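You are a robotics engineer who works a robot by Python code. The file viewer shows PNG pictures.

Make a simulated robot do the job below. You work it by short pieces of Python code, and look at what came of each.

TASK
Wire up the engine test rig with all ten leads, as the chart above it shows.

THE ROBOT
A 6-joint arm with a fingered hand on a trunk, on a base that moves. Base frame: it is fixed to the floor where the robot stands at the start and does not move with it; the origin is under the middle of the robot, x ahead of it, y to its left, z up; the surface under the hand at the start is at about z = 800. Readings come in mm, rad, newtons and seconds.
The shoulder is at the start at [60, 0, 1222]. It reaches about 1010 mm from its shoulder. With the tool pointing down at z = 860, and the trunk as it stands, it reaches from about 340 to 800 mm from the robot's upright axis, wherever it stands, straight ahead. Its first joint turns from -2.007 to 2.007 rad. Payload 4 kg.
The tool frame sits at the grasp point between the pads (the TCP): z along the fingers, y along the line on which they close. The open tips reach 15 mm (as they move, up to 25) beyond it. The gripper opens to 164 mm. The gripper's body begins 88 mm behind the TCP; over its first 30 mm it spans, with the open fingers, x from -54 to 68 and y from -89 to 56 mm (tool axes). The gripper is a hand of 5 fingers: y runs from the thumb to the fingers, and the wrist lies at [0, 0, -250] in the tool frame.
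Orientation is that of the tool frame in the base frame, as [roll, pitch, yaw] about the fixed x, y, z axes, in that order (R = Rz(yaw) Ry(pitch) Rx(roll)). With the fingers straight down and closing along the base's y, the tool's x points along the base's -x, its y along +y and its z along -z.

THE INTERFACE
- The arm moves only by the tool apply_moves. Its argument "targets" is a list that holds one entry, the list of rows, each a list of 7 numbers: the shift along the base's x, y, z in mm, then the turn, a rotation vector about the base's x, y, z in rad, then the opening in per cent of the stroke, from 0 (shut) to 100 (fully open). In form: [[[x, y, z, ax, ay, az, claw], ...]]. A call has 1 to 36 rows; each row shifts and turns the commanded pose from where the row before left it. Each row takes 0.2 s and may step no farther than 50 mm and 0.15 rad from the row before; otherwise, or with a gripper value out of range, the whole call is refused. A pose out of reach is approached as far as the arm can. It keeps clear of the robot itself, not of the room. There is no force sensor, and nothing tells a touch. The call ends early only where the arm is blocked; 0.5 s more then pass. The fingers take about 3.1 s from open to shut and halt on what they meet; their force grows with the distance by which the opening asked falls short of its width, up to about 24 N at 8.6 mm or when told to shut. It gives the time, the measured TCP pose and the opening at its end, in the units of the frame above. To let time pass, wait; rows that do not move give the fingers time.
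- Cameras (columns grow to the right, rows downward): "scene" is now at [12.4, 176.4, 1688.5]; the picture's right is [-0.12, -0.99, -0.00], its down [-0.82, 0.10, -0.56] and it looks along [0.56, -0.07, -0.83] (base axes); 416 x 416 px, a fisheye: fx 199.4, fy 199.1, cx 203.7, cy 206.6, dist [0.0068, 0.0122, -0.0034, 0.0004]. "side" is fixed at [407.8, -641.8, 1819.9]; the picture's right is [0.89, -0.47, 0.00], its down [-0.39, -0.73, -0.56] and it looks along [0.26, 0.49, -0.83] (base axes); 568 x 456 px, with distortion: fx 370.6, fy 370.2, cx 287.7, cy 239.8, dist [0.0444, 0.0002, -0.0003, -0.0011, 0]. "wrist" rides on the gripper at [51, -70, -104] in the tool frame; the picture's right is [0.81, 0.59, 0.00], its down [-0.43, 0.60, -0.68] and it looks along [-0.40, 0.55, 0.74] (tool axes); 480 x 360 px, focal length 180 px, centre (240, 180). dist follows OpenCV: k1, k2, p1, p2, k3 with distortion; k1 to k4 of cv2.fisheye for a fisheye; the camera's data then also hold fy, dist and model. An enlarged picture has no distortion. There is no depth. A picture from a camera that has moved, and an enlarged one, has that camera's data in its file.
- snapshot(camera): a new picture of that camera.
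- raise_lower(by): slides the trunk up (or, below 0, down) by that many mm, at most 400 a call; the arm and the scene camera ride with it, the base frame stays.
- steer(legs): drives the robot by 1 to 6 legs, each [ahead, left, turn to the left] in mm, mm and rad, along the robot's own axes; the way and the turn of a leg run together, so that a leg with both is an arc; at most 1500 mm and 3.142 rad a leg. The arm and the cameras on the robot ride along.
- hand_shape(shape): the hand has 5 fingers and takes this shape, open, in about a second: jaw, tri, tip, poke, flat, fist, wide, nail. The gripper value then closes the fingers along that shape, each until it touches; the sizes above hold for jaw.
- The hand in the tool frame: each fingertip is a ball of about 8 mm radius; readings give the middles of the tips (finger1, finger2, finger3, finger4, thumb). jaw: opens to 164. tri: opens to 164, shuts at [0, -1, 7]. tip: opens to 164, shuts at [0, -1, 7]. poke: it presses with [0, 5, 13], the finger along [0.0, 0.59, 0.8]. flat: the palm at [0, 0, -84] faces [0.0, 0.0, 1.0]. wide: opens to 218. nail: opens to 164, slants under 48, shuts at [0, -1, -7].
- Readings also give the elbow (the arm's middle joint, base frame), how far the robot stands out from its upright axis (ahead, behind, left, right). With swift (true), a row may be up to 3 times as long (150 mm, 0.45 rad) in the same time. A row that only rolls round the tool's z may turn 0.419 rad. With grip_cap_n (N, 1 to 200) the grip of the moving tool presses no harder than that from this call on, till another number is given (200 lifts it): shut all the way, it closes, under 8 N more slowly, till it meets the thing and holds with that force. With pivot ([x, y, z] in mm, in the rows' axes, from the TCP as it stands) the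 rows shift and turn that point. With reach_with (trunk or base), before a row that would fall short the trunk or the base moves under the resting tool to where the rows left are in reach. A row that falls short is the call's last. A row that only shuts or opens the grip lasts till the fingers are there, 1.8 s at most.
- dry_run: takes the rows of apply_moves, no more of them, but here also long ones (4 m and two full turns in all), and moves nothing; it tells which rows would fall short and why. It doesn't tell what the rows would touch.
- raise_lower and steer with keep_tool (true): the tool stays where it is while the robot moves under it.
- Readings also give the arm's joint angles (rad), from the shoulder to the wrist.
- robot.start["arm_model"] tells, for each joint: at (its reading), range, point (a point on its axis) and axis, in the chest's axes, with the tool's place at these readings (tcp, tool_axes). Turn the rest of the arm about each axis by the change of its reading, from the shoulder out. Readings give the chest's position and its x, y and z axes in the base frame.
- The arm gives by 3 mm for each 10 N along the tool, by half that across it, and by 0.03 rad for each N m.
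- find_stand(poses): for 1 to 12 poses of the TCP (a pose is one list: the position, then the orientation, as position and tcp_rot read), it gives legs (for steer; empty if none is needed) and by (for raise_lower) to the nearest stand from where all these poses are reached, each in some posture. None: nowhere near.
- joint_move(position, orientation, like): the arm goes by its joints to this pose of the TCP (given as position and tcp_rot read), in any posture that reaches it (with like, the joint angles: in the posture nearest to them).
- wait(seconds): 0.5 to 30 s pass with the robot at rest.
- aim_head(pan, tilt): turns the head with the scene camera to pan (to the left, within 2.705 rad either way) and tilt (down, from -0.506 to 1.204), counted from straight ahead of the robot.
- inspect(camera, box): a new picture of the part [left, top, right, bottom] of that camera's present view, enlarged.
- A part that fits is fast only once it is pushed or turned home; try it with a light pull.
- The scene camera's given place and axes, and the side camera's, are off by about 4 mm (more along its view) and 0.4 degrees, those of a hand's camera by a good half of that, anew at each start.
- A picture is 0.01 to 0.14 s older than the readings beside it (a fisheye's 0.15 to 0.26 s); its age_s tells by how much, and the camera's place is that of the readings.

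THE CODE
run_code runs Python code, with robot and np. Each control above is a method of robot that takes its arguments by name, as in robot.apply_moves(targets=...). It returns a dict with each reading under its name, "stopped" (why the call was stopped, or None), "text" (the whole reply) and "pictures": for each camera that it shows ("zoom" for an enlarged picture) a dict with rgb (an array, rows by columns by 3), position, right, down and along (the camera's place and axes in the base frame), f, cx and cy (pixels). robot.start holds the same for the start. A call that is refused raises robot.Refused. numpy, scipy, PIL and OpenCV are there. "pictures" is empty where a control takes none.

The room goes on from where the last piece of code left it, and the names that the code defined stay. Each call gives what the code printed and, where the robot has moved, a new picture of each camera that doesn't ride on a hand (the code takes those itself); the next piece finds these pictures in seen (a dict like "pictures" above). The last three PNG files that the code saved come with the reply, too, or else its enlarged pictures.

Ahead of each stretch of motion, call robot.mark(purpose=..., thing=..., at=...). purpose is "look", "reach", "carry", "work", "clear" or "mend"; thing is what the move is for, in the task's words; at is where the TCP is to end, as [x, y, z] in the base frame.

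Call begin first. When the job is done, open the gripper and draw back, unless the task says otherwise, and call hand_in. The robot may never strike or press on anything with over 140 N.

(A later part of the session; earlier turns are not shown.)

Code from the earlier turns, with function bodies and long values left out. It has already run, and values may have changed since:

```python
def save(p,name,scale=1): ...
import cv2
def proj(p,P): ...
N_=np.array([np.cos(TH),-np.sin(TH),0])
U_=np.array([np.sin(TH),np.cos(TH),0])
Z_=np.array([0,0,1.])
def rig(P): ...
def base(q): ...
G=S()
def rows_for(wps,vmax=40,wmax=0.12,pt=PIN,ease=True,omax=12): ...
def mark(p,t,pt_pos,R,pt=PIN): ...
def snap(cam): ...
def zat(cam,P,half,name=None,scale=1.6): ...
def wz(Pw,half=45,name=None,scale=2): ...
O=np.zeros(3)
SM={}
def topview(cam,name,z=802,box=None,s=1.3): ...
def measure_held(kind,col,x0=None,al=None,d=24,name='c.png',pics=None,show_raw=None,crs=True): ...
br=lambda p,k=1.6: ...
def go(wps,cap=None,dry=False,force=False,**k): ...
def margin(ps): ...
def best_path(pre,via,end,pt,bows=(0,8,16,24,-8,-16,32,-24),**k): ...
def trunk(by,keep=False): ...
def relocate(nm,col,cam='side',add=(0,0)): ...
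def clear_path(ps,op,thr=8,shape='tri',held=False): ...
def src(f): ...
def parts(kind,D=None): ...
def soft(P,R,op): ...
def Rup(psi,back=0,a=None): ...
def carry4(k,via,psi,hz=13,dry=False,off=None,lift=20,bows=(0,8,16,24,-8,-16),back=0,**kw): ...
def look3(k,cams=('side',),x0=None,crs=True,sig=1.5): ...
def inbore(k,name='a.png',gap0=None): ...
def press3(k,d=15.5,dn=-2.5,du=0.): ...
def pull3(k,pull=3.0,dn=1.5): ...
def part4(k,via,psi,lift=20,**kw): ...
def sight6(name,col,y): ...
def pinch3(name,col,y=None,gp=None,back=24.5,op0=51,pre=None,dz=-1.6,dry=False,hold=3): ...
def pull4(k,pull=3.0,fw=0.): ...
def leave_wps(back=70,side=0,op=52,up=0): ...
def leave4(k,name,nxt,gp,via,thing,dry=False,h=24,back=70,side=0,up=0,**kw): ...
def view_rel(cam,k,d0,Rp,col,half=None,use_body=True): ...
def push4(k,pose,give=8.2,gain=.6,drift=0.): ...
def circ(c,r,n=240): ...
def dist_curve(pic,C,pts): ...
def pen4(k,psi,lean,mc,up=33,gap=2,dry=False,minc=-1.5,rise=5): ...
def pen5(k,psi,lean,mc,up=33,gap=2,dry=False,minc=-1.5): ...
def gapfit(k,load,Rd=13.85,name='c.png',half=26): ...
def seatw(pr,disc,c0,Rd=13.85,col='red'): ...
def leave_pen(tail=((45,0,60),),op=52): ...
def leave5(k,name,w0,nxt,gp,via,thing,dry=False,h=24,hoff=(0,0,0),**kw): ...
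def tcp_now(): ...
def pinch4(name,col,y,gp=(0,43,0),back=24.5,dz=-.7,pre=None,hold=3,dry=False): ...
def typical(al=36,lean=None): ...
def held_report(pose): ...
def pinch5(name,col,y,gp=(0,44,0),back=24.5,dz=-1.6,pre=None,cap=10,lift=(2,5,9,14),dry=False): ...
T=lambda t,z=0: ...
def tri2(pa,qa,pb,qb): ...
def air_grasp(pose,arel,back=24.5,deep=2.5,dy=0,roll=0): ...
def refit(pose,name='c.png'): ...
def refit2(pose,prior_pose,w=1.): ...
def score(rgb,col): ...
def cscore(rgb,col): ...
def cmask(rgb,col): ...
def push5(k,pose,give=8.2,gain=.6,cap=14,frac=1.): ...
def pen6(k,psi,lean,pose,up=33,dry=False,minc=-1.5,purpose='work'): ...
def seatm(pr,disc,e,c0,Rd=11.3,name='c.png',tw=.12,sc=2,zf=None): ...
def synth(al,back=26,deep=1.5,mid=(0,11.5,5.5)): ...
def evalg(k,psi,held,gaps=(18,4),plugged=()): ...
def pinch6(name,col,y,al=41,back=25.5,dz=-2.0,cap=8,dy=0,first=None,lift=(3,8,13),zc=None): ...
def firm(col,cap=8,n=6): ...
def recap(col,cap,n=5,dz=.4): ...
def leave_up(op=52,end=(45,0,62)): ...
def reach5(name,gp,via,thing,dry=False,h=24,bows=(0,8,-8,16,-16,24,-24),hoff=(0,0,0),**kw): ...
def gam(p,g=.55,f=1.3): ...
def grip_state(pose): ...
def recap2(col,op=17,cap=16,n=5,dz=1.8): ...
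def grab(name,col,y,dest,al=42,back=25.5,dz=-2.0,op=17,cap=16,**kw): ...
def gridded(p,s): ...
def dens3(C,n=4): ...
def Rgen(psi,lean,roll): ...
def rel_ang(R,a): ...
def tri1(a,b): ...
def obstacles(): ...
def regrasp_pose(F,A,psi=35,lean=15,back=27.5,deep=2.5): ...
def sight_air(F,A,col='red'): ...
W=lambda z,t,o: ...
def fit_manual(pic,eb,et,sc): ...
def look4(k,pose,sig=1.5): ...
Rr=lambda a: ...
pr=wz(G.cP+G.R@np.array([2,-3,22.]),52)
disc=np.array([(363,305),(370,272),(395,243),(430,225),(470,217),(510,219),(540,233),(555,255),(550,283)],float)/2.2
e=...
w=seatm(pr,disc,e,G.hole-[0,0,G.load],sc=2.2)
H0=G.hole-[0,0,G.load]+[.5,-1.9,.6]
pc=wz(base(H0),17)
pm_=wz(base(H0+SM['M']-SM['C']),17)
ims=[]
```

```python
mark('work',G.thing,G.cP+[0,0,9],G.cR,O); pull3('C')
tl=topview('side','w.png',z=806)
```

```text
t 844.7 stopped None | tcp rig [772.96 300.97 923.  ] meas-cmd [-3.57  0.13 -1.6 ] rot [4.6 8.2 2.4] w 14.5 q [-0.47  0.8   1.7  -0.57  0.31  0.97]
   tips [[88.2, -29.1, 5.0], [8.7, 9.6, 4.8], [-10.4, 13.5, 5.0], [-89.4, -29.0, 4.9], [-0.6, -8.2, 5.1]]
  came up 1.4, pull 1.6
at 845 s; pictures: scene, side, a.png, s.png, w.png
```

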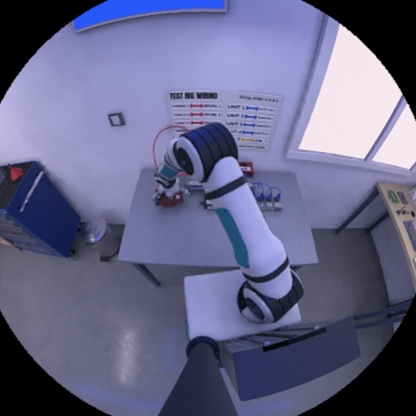

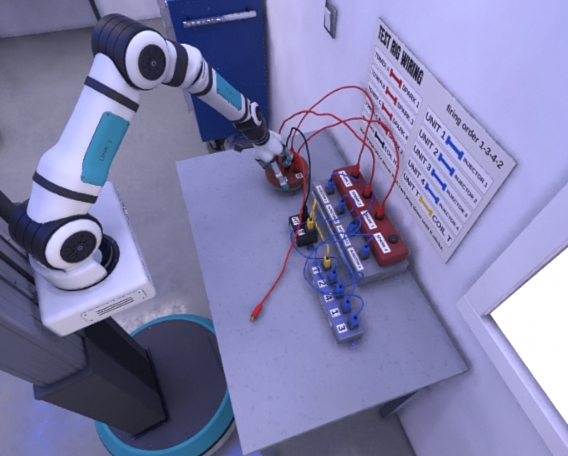

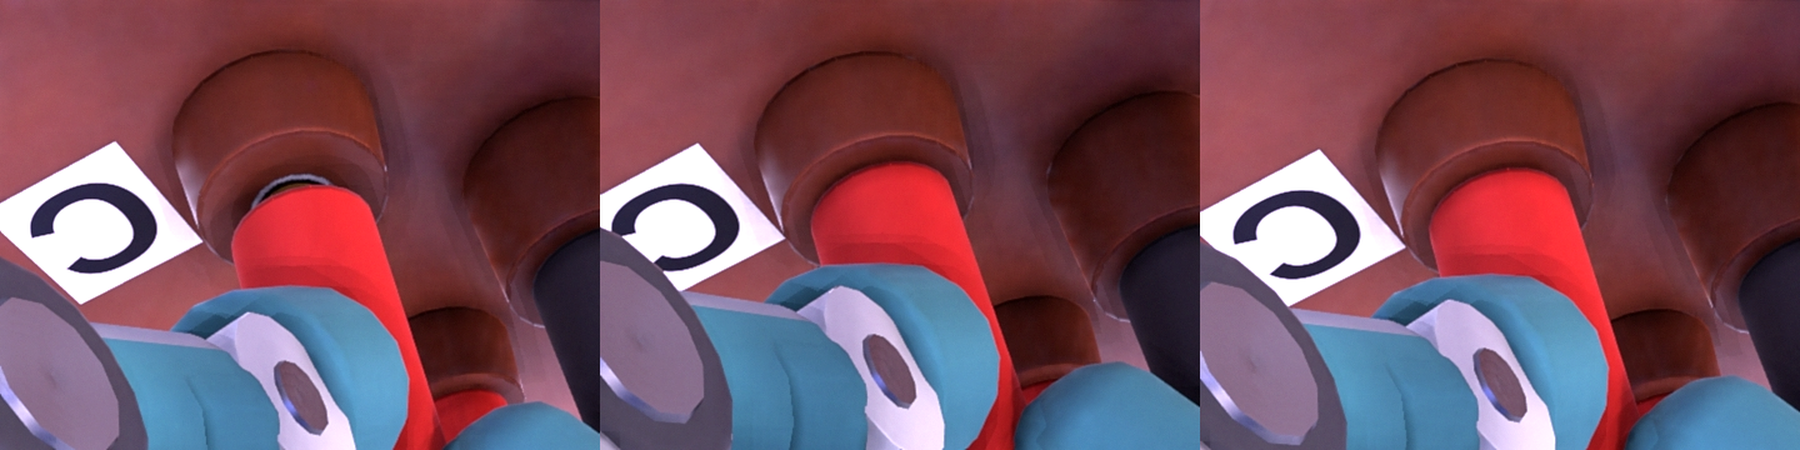

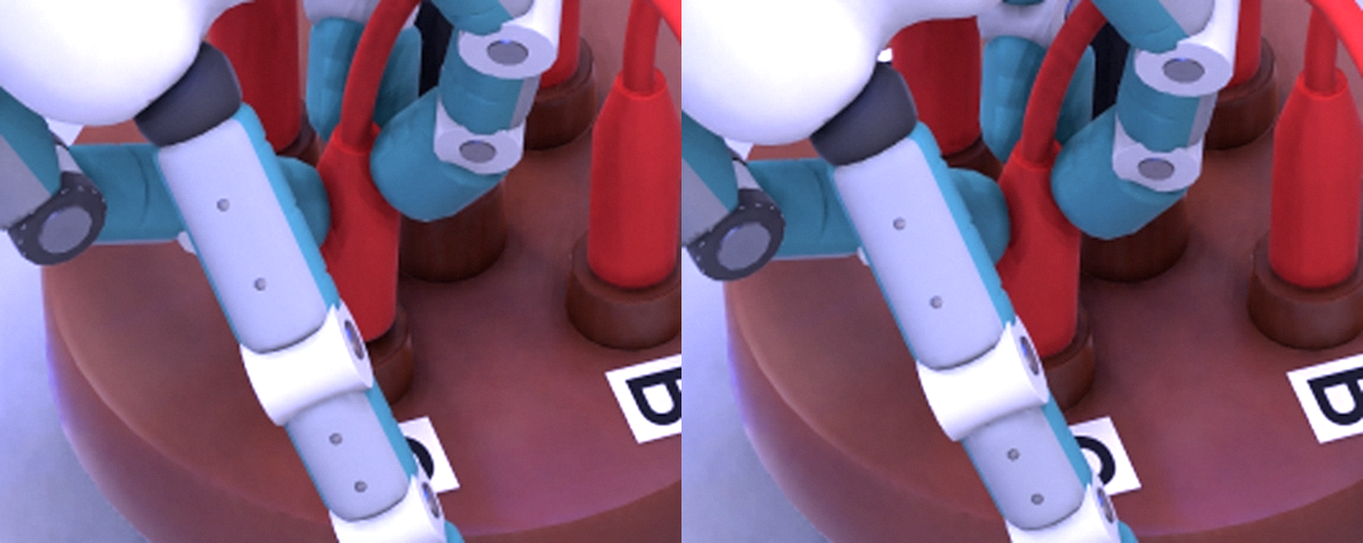

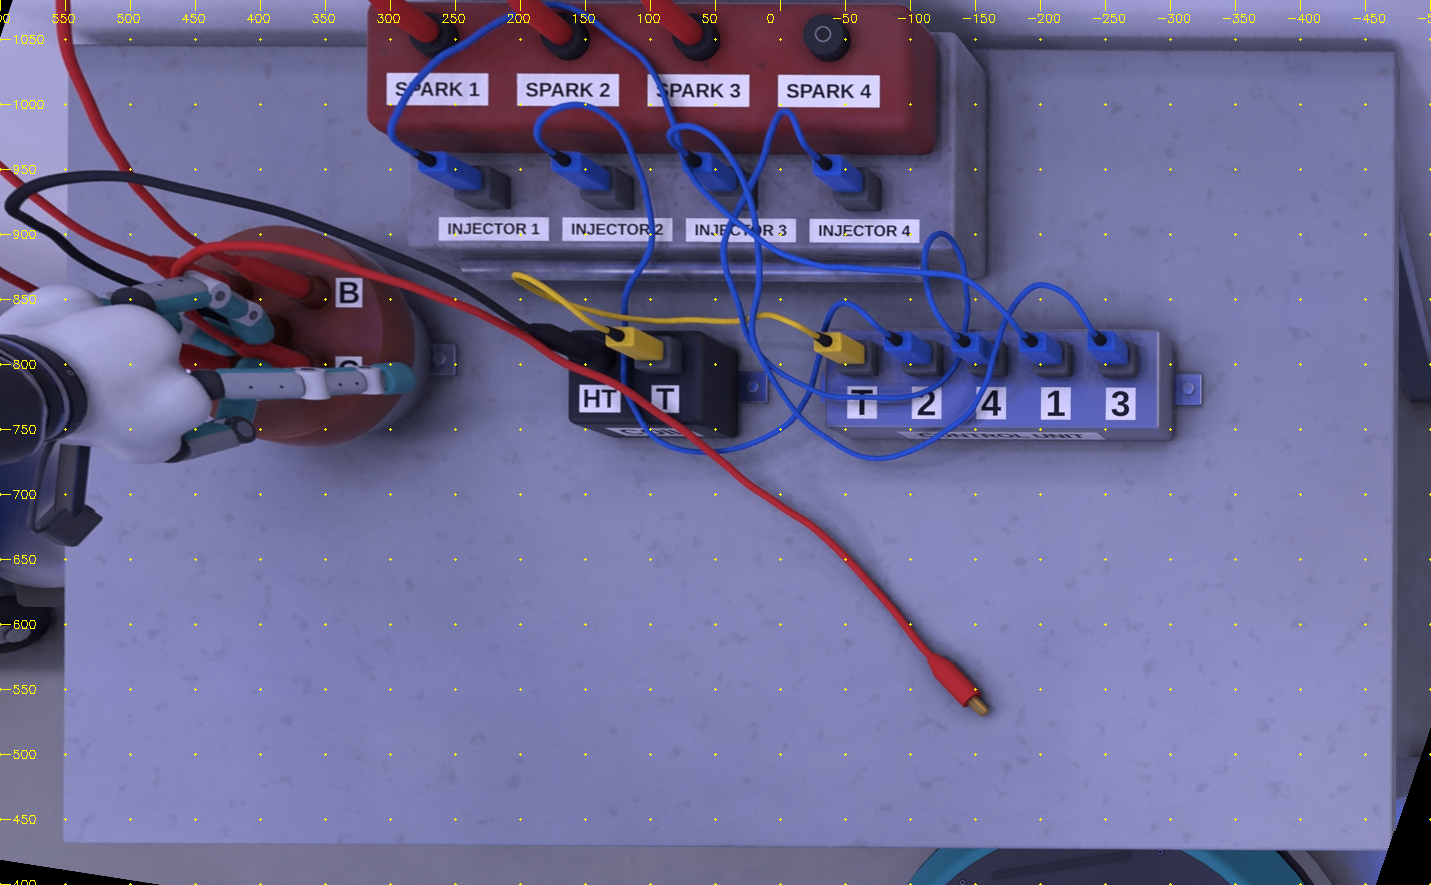

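```python
G.plugged['C']='r4L'
w0=leave_pen(tail=((50,0,58),))
w0.append((w0[-1][0]+base([-55,-25,22]),w0[-1][1],52))
rows,ps=rows_for(w0,pt=O,omax=11.5); print(clear_path(ps,[max(14,r_[6]*1.64) for r_ in rows],thr=5),np.round(margin(ps),2))
mark('clear',G.thing,w0[-1][0],w0[-1][1],O); go(w0,pt=O,omax=11.5); G.penmode=False
tl=topview('side','w.png',z=806)
ims=[]
for k in ('C','D','B'):
    S=zat('side',base(SM[k]+[0,0,2]),14); c=proj(S,base(SM[k])); im=cv2.getRectSubPix(gam(S),(200,200),(float(c[0]),float(c[1]))); ims.append(cv2.resize(im,None,fx=2.4,fy=2.4,interpolation=cv2.INTER_CUBIC))
save(np.hstack(ims),'s.png')
```

```text
near: {'th-plugC': (-4.7, 0), 'th-bootC': (-1.4, 0), 'f2-plugC': (-0.5, 0), 'f2-bootM': (0.6, 2), 'f3-plugC': (1.7, 0), 'f2-bootC': (1.9, 0), 'f2-plugM': (4.2, 2), 'f3-bootC': (4.3, 0)}
-4.7 [0.49 0.32 0.1 ]
t 846.9 stopped None | tcp rig [ 669.84  267.79 1004.8 ] meas-cmd [-2.45  0.63  0.2 ] rot [6.1 5.5 4.4] w 52.3 q [-0.55  0.44  2.08 -0.67  0.32  1.13]
   tips [[113.4, -36.6, -10.4], [19.7, 27.2, 6.1], [-19.5, 26.9, 5.8], [-112.4, -36.9, -11.2], [0.2, -33.8, 7.0]]
at 847 s; pictures: scene, side, w.png, s.png
```

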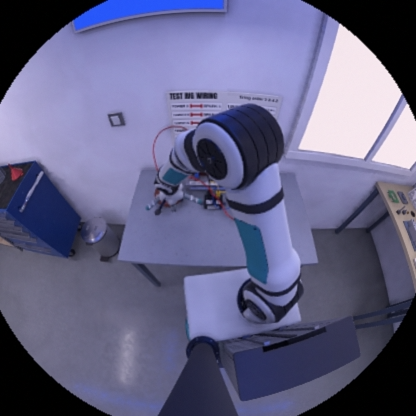

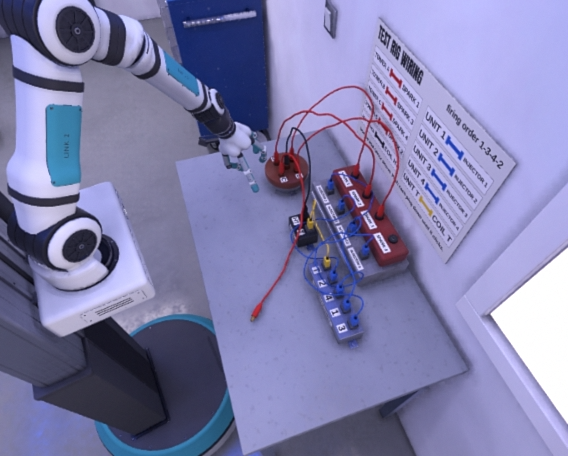

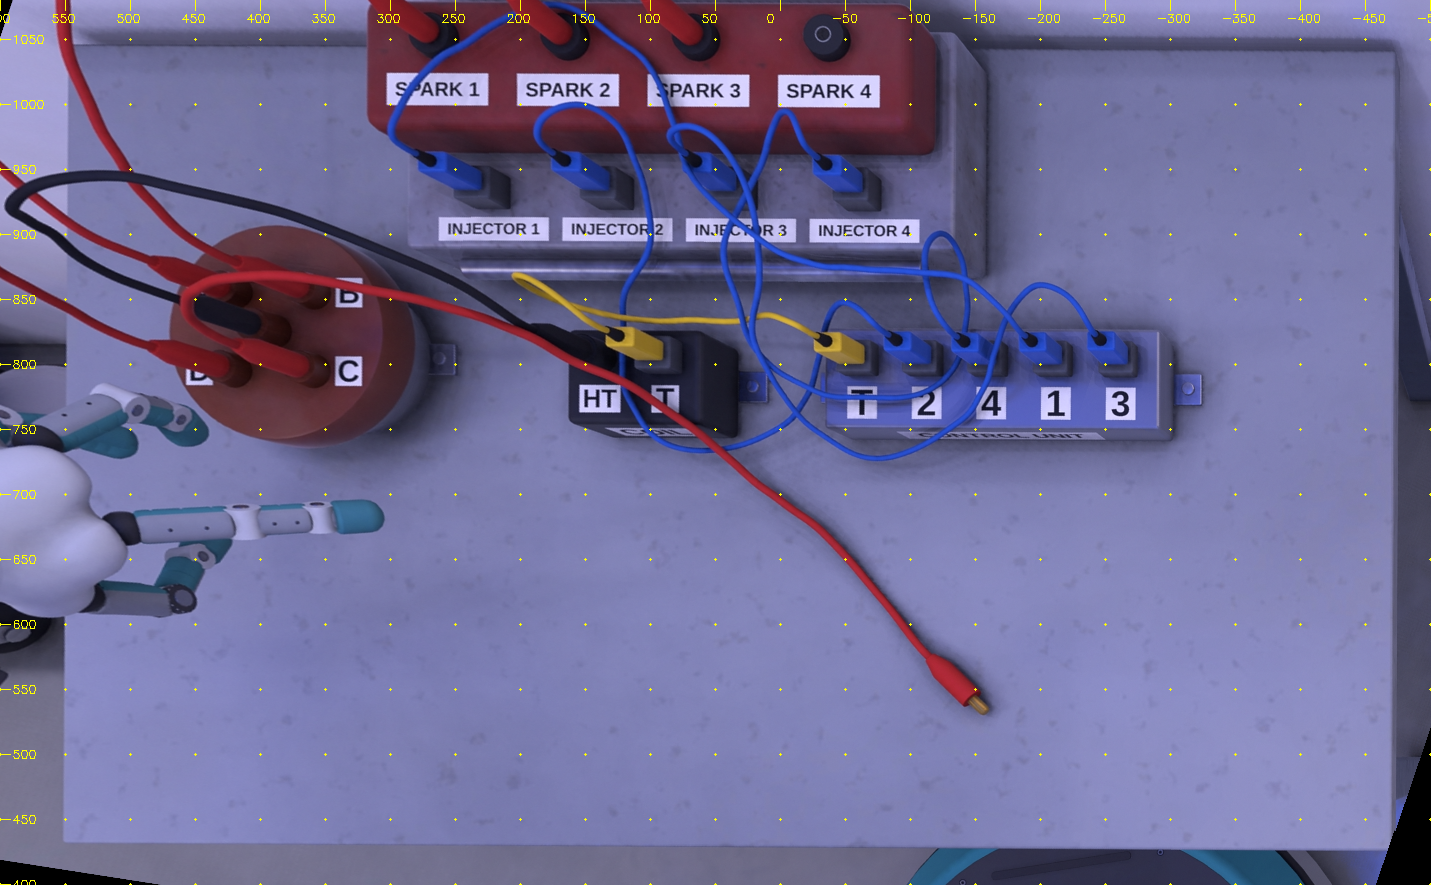

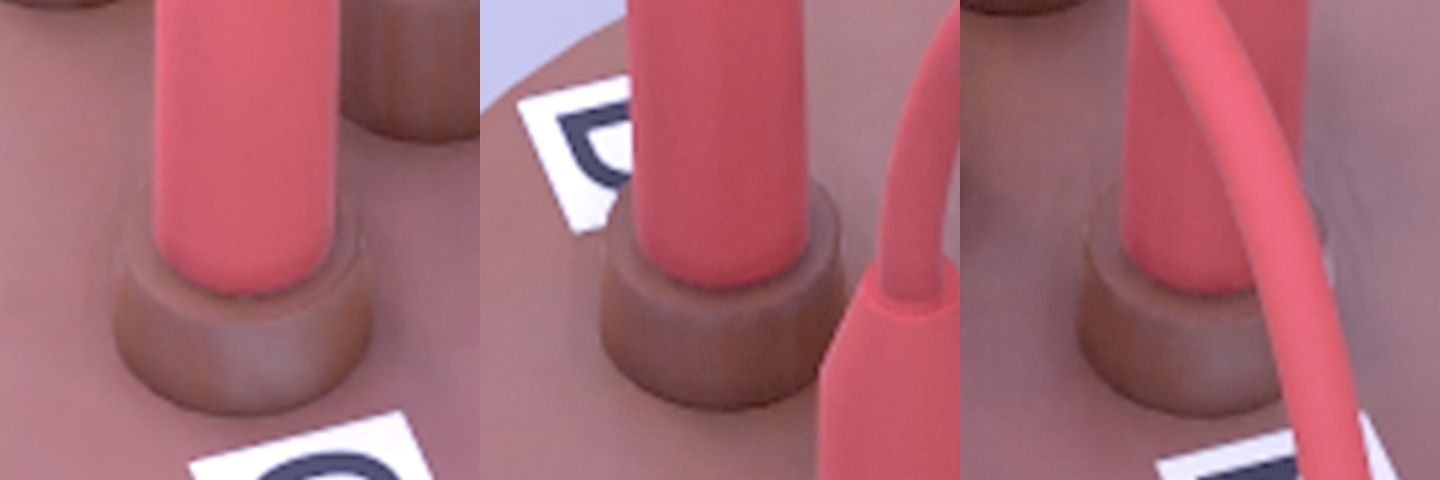

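```python
G.lying['r4R']=(543,-148,np.radians(-137),'round')
y=relocate('r4R','red',add=(2.6,1)); print(y, G.lying)
via=[((610,150,1010),.3),((565,-20,970),.7),((555,-120,885),.97)]
r=reach5('r4R',(0,42,0),via,G.thing,dry=True)
topview('side','t.png',805)
print(rig(G.P), G.open)
```

```text
plug [ 541.46 -149.84  809.1 ] yaw deg -134.5 res 0.05 n 84
[ 541.46 -149.84  809.1    -2.35] {'r4R': (np.float64(544.0574658019829), np.float64(-148.8402530822761), np.float64(-2.3466167522966908), 'round')}
  rows 15 q end [ 0.07  0.97  1.89 -0.59  1.06 -0.21] min|J6| 0.35 max step 0.18
  bow 8 margin [0.3  0.35 0.18] soft []
  not run
[ 669.84  267.79 1004.8 ] 52.0
at 847 s; pictures: c.png, t.png
```

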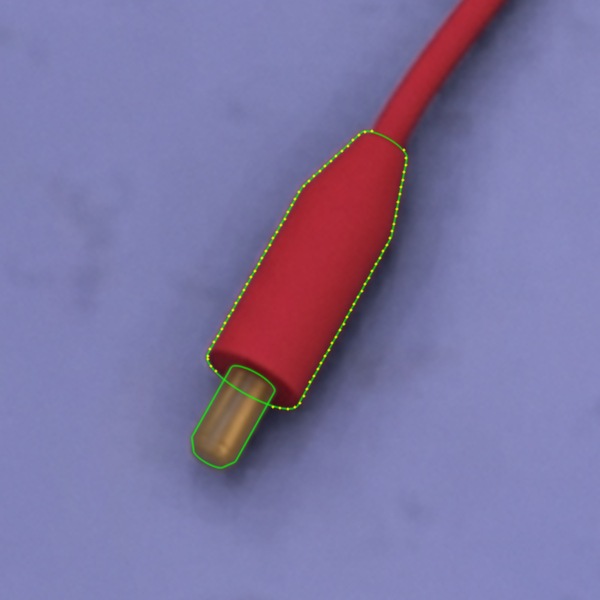

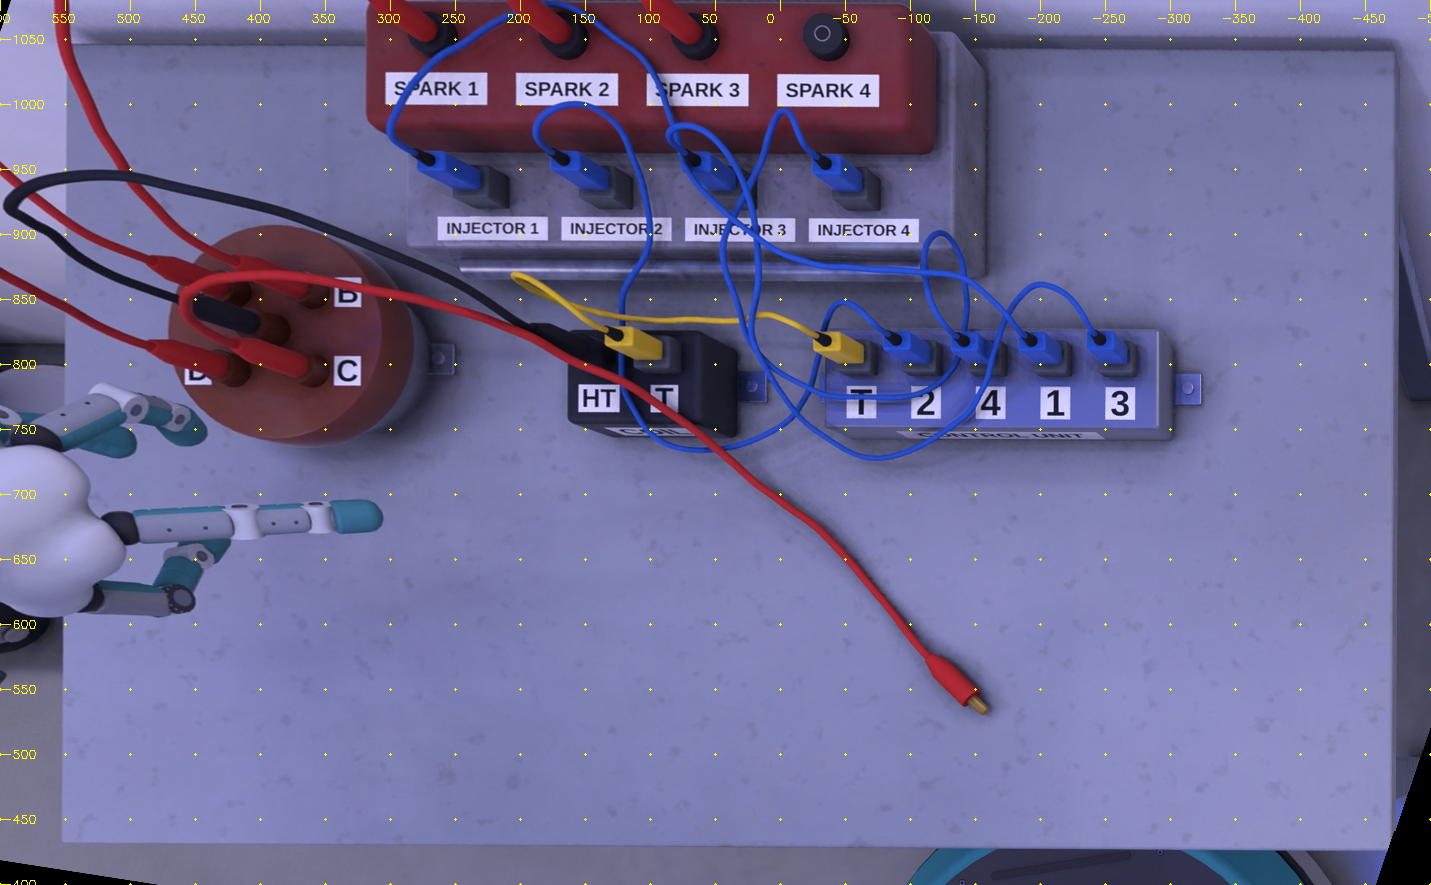

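```python
r=reach5('r4R',(0,42,0),via,G.thing)
y0=np.array([G.lying['r4R'][0]+2.5,G.lying['r4R'][1],809,G.lying['r4R'][2]])
y,pt=sight6('r4R','red',y0)
save(br(snap('wrist'),1.2),'a.png',1.6)
```

```text
rows 15 q end [ 0.07  0.97  1.89 -0.59  1.06 -0.21] min|J6| 0.35 max step 0.18
  bow 8 margin [0.3  0.35 0.18] soft []
  rows 15 q end [ 0.07  0.97  1.89 -0.59  1.06 -0.21] min|J6| 0.35 max step 0.18
t 850.4 stopped None | tcp rig [ 547.92 -142.7   857.  ] meas-cmd [-4.24 -2.11  0.18] rot [ 2.2  6.3 -2.1] w 51.3 q [ 0.08  0.97  1.91 -0.59  1.05 -0.2 ]
   tips [[113.4, -36.6, -10.4], [19.7, 27.2, 6.1], [-19.5, 26.9, 5.8], [-112.4, -36.9, -11.2], [-0.4, -32.8, 7.1]]
  face [ 548.18 -145.34  809.89] yaw -134.5 pitch 0.4 axis height at the pinch 809.7 (np.float64(0.16), 219)
at 850 s; pictures: scene, side, c.png, a.png
```

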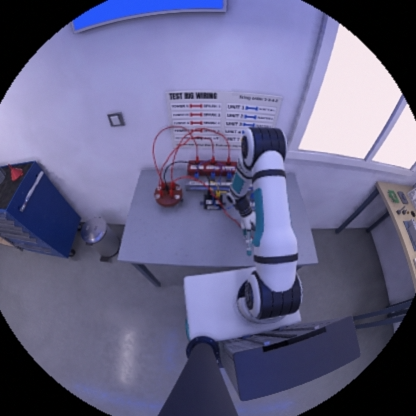

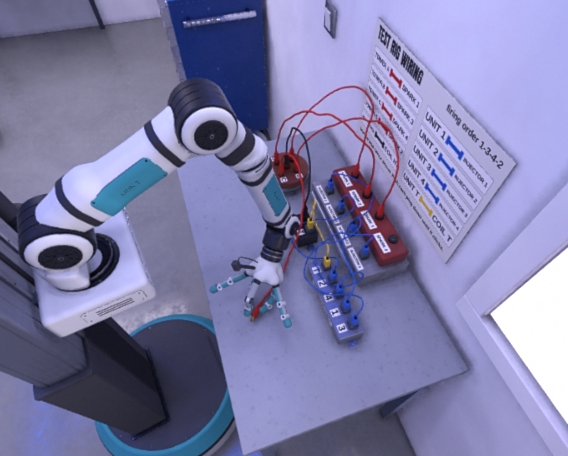

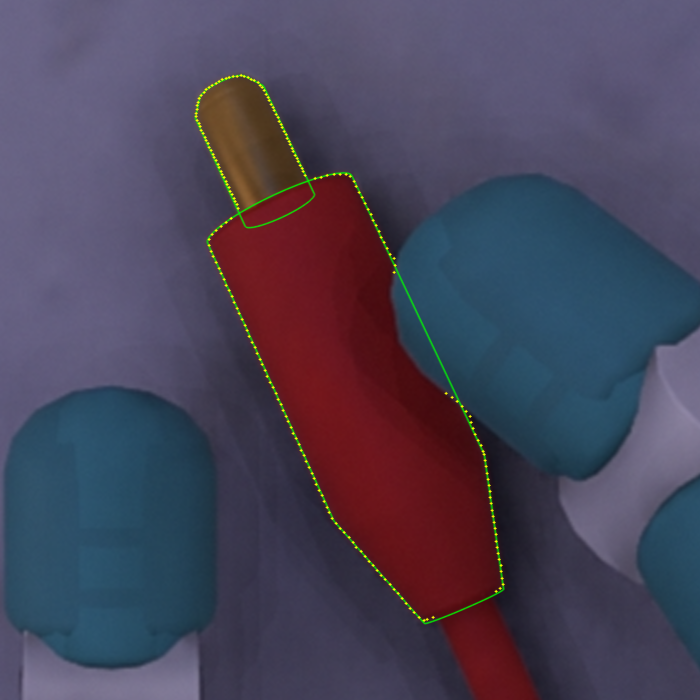

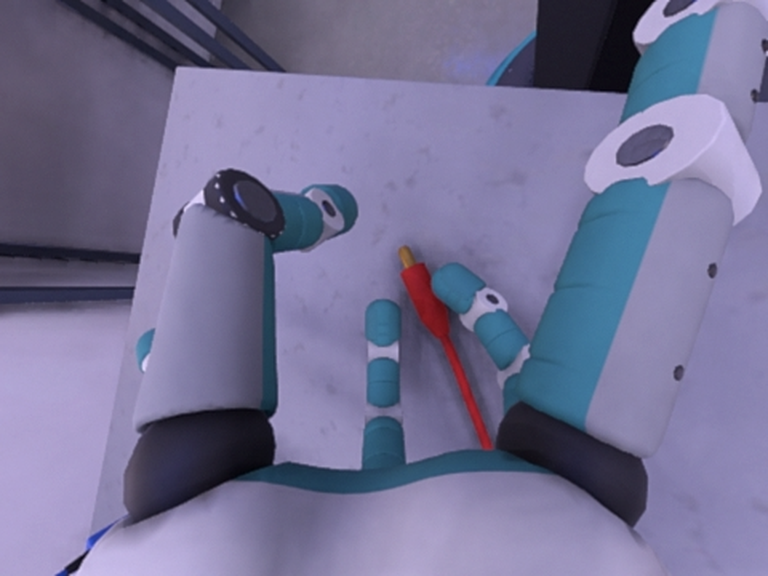

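```python
pose=pinch6('r4R','red',y,al=41,back=26,dz=-2.4,cap=8)
```

```text
near: {'f3-table': (-1.7, 4), 'f2-table': (-1.7, 4)}
t 854.0 stopped None | tcp rig [ 558.35 -132.97  840.7 ] meas-cmd [-2.82 -0.86  0.96] rot [ 1.8  8.1 -3.3] w 29.2 q [ 0.05  1.03  1.84 -0.57  1.08 -0.2 ]
   tips [[88.3, -28.6, 5.3], [14.3, 15.1, 4.7], [-14.3, 13.8, 5.2], [-88.8, -28.7, 5.3], [-0.2, -14.6, 2.8]]
  held: face [ 2.59 -7.46 23.94] alpha,lean,roll [48.61  3.71 -0.16] | pinch behind face 29.1 off axis [-0.71  0.24 -0.  ] (np.float64(0.15), 252)
  face [ 543.1  -146.6   829.78] tips in plug [array([ 13.6,   0.5, -28.8]), array([-15. ,  -0. , -29.4]), array([ -2.2, -20.6,  -8.8])]
at 854 s; pictures: scene, side, a.png, c.png
```

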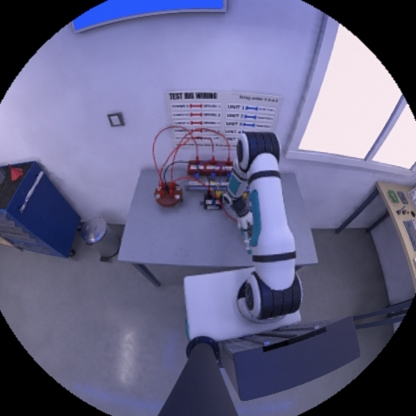

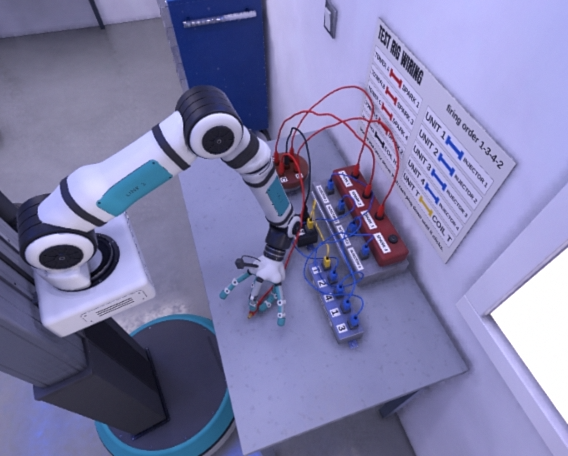

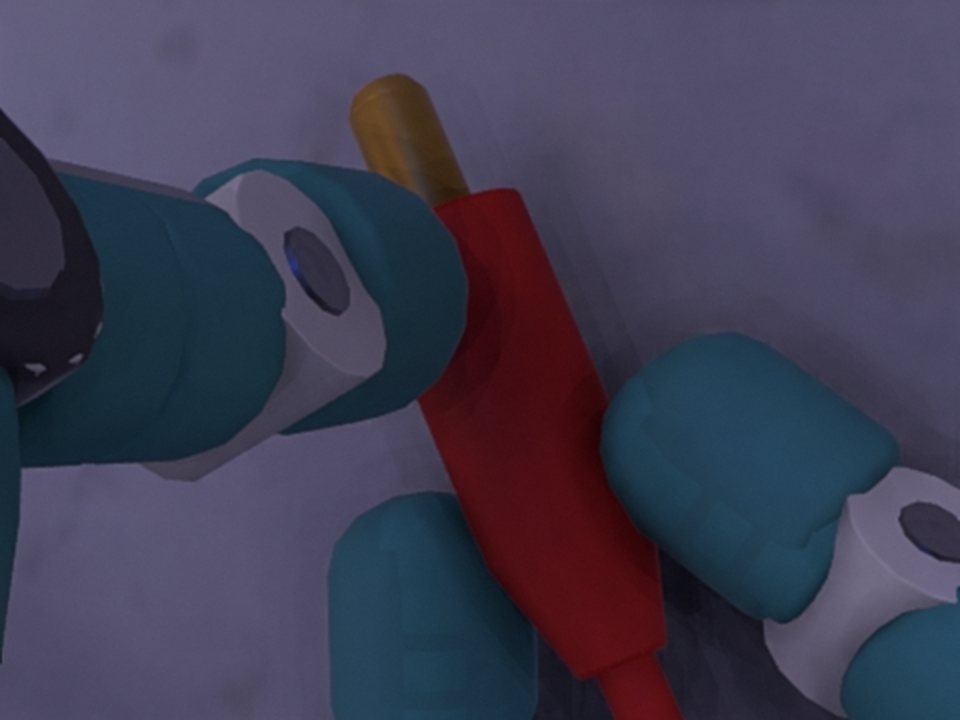

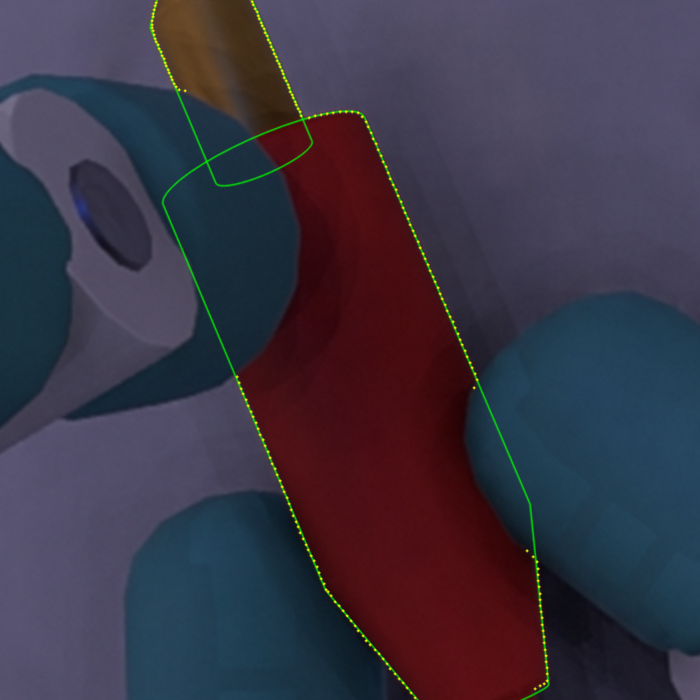

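```python
pose=recap('red',14)
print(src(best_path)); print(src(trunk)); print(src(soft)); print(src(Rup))
```

```text
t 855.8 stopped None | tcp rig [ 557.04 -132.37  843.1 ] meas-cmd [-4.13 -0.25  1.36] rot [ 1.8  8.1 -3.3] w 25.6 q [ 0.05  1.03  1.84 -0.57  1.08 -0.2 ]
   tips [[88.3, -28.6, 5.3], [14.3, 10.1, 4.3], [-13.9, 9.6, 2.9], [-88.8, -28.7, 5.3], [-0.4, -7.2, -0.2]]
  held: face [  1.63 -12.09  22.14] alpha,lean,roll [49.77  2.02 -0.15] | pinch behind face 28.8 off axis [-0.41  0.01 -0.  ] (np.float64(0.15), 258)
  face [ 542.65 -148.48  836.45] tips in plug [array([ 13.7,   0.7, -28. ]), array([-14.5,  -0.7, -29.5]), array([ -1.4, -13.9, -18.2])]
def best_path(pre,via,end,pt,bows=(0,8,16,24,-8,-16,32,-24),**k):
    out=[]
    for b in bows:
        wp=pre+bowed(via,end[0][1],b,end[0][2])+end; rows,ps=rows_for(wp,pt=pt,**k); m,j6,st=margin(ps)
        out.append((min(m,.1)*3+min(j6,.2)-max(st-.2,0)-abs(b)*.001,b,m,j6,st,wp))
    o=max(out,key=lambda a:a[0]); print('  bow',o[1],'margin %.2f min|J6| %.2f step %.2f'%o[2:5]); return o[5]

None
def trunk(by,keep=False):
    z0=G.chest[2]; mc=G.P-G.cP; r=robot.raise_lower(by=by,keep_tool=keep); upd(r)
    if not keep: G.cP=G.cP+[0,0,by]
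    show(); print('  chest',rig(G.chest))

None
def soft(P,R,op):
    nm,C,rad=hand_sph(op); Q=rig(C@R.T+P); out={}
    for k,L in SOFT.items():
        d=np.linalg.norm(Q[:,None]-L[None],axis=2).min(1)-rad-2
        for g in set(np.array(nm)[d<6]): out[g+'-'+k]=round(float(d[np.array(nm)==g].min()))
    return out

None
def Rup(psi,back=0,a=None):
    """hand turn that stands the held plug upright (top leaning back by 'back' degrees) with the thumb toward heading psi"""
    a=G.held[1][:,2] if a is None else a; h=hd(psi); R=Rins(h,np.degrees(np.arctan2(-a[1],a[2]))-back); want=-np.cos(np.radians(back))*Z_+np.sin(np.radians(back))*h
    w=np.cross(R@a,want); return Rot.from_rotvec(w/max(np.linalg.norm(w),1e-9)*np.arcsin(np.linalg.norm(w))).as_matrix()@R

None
at 856 s; pictures: scene, side, a.png, c.png
```

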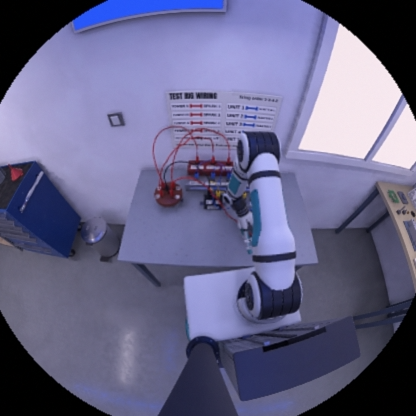

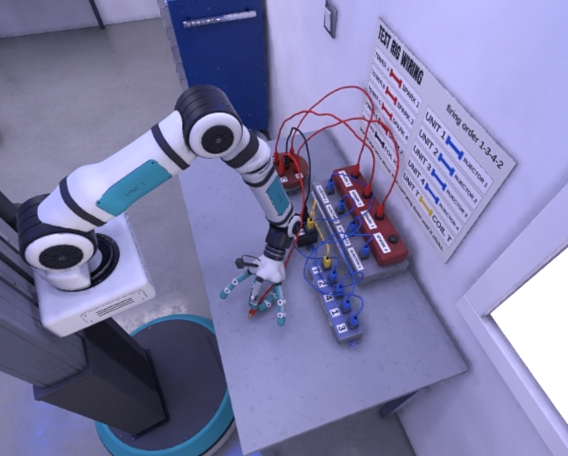

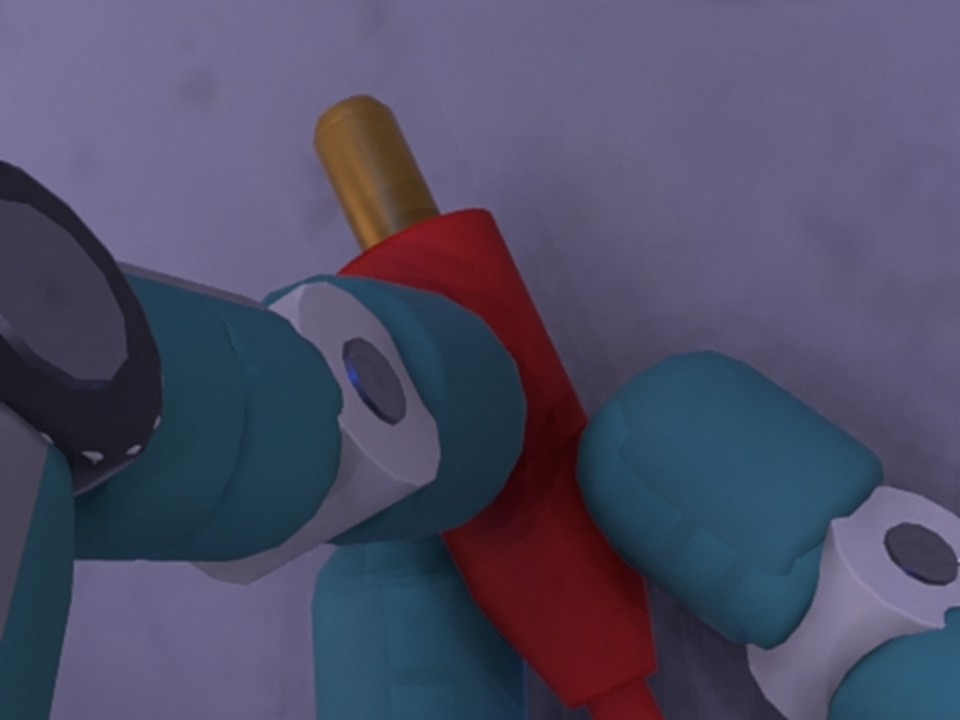

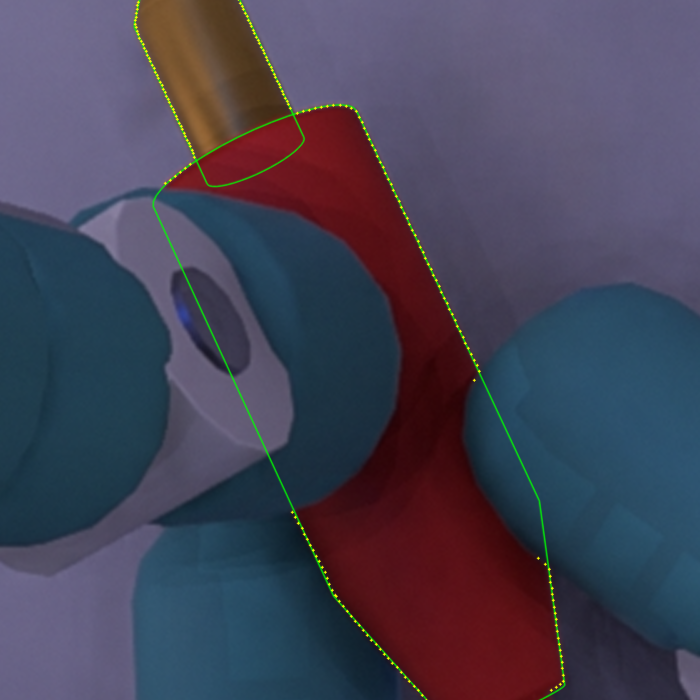

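```python
print(rig(G.chest), SM['C'], SM['HT'], SM['CT'])
for psi in (8,14,20):
    print(psi)
    ps=carry4('S4',[((570,-150,950),.2),((680,-150,1080),.5),((860,-120,1140),.85)],psi,hz=203,off=(-2,-3.5,6.5),back=2,dry=True)
```

```text
[ 165.84  -54.91 1235.9 ] [778.12 306.52 874.8 ] [793.5 113.  863.1] [793.5  65.  859.6]
8
  bow 0 margin 0.35 min|J6| 0.24 step 0.15
  rows 18 q end [ 0.27  0.57  1.58  0.76  0.24 -0.95] min|J6| 0.24 max step 0.15
  soft []
  not run
14
  bow 0 margin 0.35 min|J6| 0.33 step 0.15
  rows 18 q end [ 0.3   0.58  1.55  0.93  0.33 -1.19] min|J6| 0.33 max step 0.15
  soft []
  not run
20
  bow 0 margin 0.35 min|J6| 0.44 step 0.16
  rows 18 q end [ 0.33  0.6   1.52  0.99  0.44 -1.34] min|J6| 0.44 max step 0.16
  soft []
  not run
at 856 s; pictures: none, as the robot has not moved
```

```python
via=[((570,-150,950),.2),((680,-150,1080),.5),((860,-120,1140),.85)]
ps=carry4('S4',via,13,hz=203,off=(-2,-3.5,6.5),back=2,dry=True)
P,R=ps[-1]
pd=[(P-[0,0,z],R) for z in range(0,215,10)]
print([(i,soft(p,r,25)) for i,(p,r) in enumerate(pd) if soft(p,r,25)])
print(clear_path(pd,25,held=False,thr=15))
carry4('S4',via,13,hz=203,off=(-2,-3.5,6.5),back=2)
pose=measure_held('round','red',x0=G.hx,show_raw='a.png'); held_report(pose)
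topview('side','t.png',900)
```

```text
bow 0 margin 0.35 min|J6| 0.32 step 0.15
  rows 18 q end [ 0.3   0.58  1.56  0.91  0.32 -1.16] min|J6| 0.32 max step 0.15
  soft []
  not run
[]
  near: {'th-S4': (4.9, 21), 'f1-bootI3': (5.8, 21), 'th-bootI4': (8.7, 21), 'f1-plugI3': (10.1, 21), 'f1-cover': (11.9, 21), 'th-cover': (12.5, 21), 'th-plugI4': (12.7, 21)}
4.9
  bow 0 margin 0.35 min|J6| 0.32 step 0.15
  rows 18 q end [ 0.3   0.58  1.56  0.91  0.32 -1.16] min|J6| 0.32 max step 0.15
  soft []
  rows 18 q end [ 0.3   0.58  1.56  0.91  0.32 -1.16] min|J6| 0.32 max step 0.15
t 860.1 stopped None | tcp rig [ 986.22  -93.79 1157.9 ] meas-cmd [-1.41 -1.17 -0.56] rot [0.3 4.3 9.6] w 25.5 q [ 0.3   0.57  1.56  0.92  0.33 -1.18]
   tips [[88.3, -28.6, 5.3], [14.4, 8.6, 3.5], [-13.9, 9.6, 2.9], [-88.8, -28.7, 5.3], [-0.4, -7.2, -0.2]]
  held: face [ -0.57 -12.03  22.71] alpha,lean,roll [50.39 -1.72 -0.33] | pinch behind face 28.7 off axis [-0.03 -1.56  0.  ] (np.float64(0.18), 242)
  face [ 996.34  -91.94 1134.29] tips in plug [array([ 14.1,  -1.6, -28.6]), array([-14.2,  -1.6, -28.9]), array([ -0.3, -14.6, -18.3])]
at 860 s; pictures: scene, side, a.png, c.png, t.png
```

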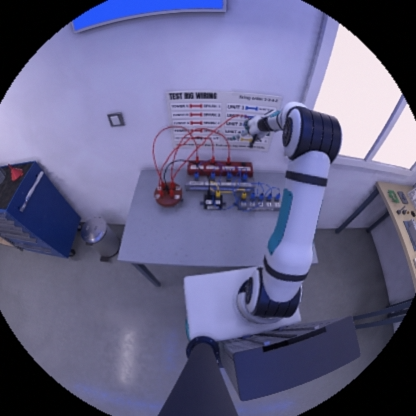

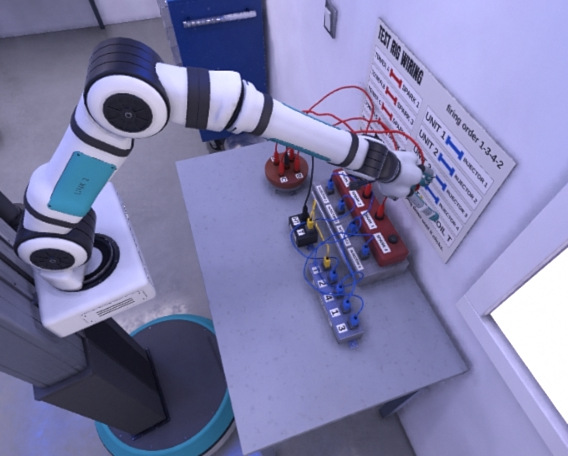

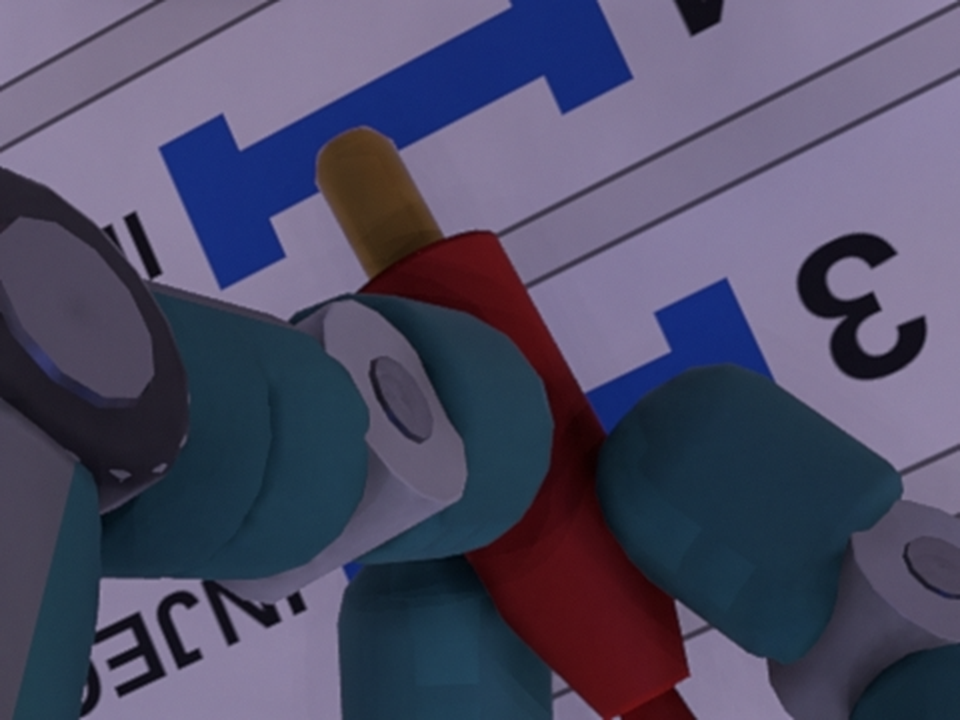

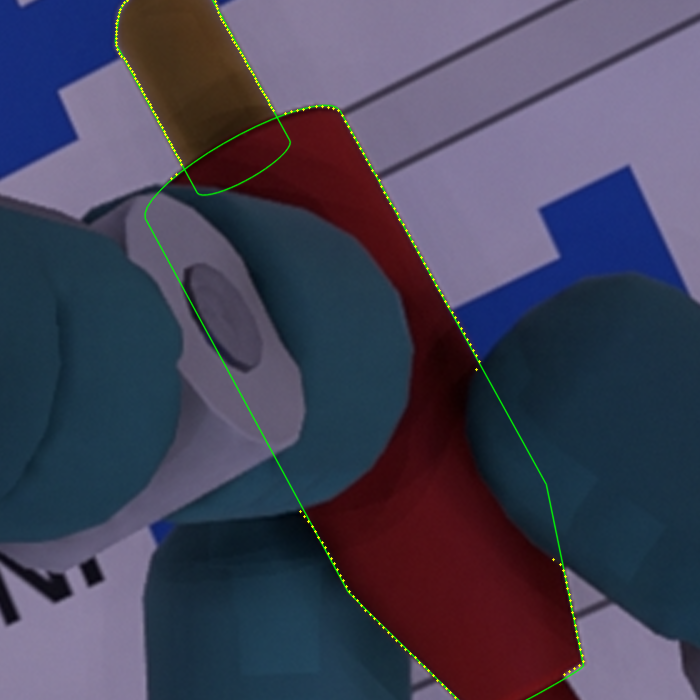

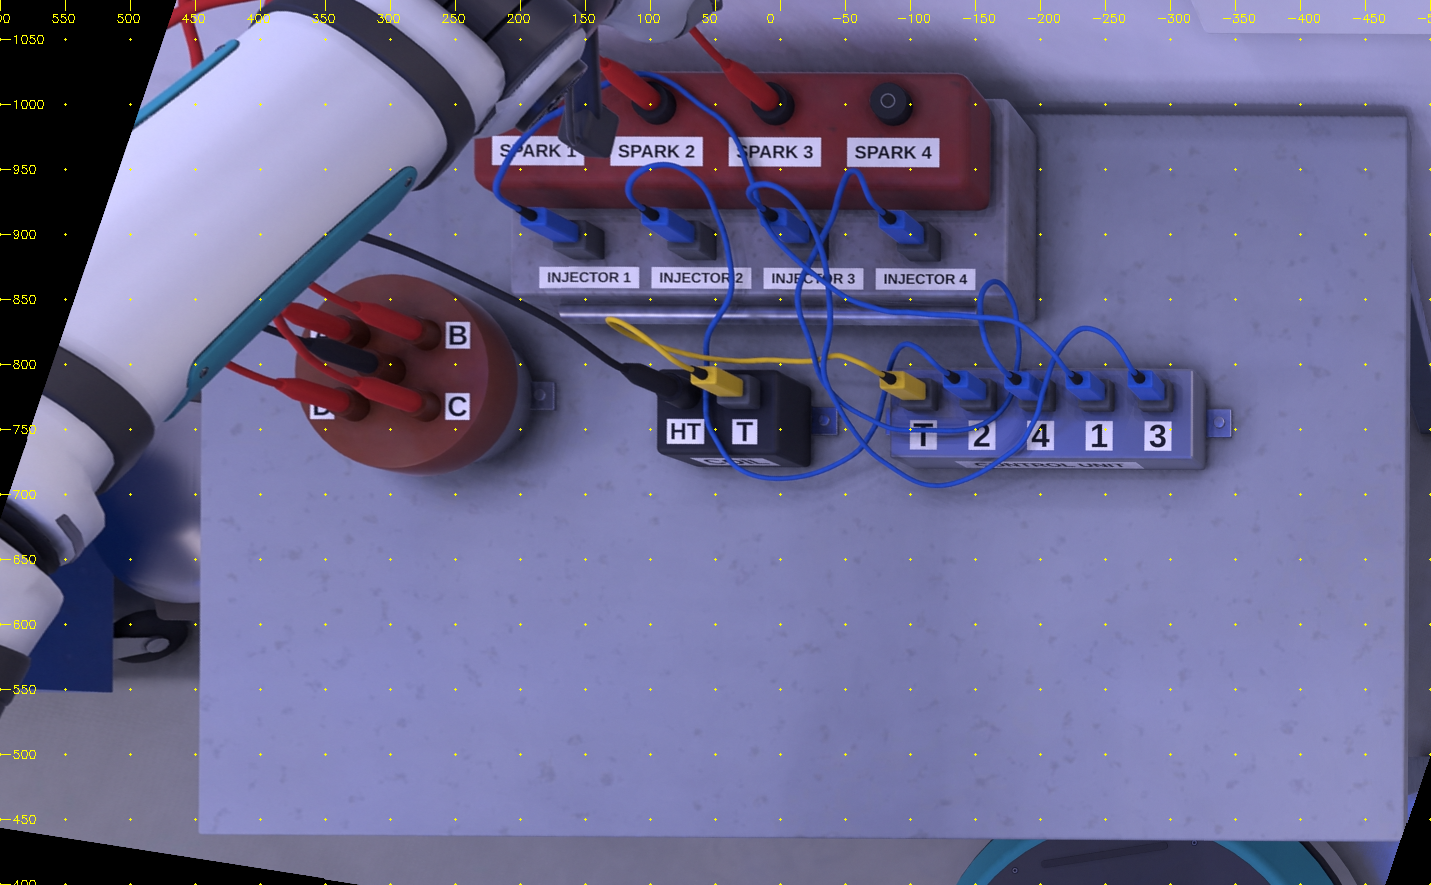

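```python
mark('carry',G.thing,G.cP-[0,0,205],G.cR,O)
trunk(-190)
look3('S4')
held_report(G.pose)
```

```text
t 863.1 stopped None | tcp rig [986.48 -92.84 967.6 ] meas-cmd [-1.15 -0.22 -0.86] rot [2.  1.7 8.7] w 25.3 q [ 0.3   0.58  1.57  0.93  0.33 -1.19]
   tips [[88.3, -28.6, 5.3], [14.4, 8.6, 3.5], [-13.9, 9.6, 2.9], [-88.8, -28.7, 5.3], [-0.4, -7.2, -0.2]]
  chest [ 166.18  -55.16 1049.3 ]
  held: face [ -0.23 -11.66  23.14] alpha,lean,roll [48.98 -0.8  -0.22] | pinch behind face 28.8 off axis [ 0.08 -1.42 -0.  ] (np.float64(0.12), 245)
   side moves it by [ 0.83 -0.3 ] sigma [0.27 0.26] edges 31 20 rim 40
  wrist alone [ 0.5  -0.54 12.24] rim 40 prior [ 1.19 -0.64 11.91] | tip - hole [ 2.2  -0.77 11.49] misfit 0.7 tilt n,u [-0.6  -2.92] off [-2.47 -4.82  7.72]
  face [996.88 -91.44 944.29] tips in plug [array([ 14.2,  -1.5, -28.4]), array([-14.1,  -1.4, -29.1]), array([ -0.4, -14.7, -18.7])]
at 863 s; pictures: scene, side, c.png, a.png
```

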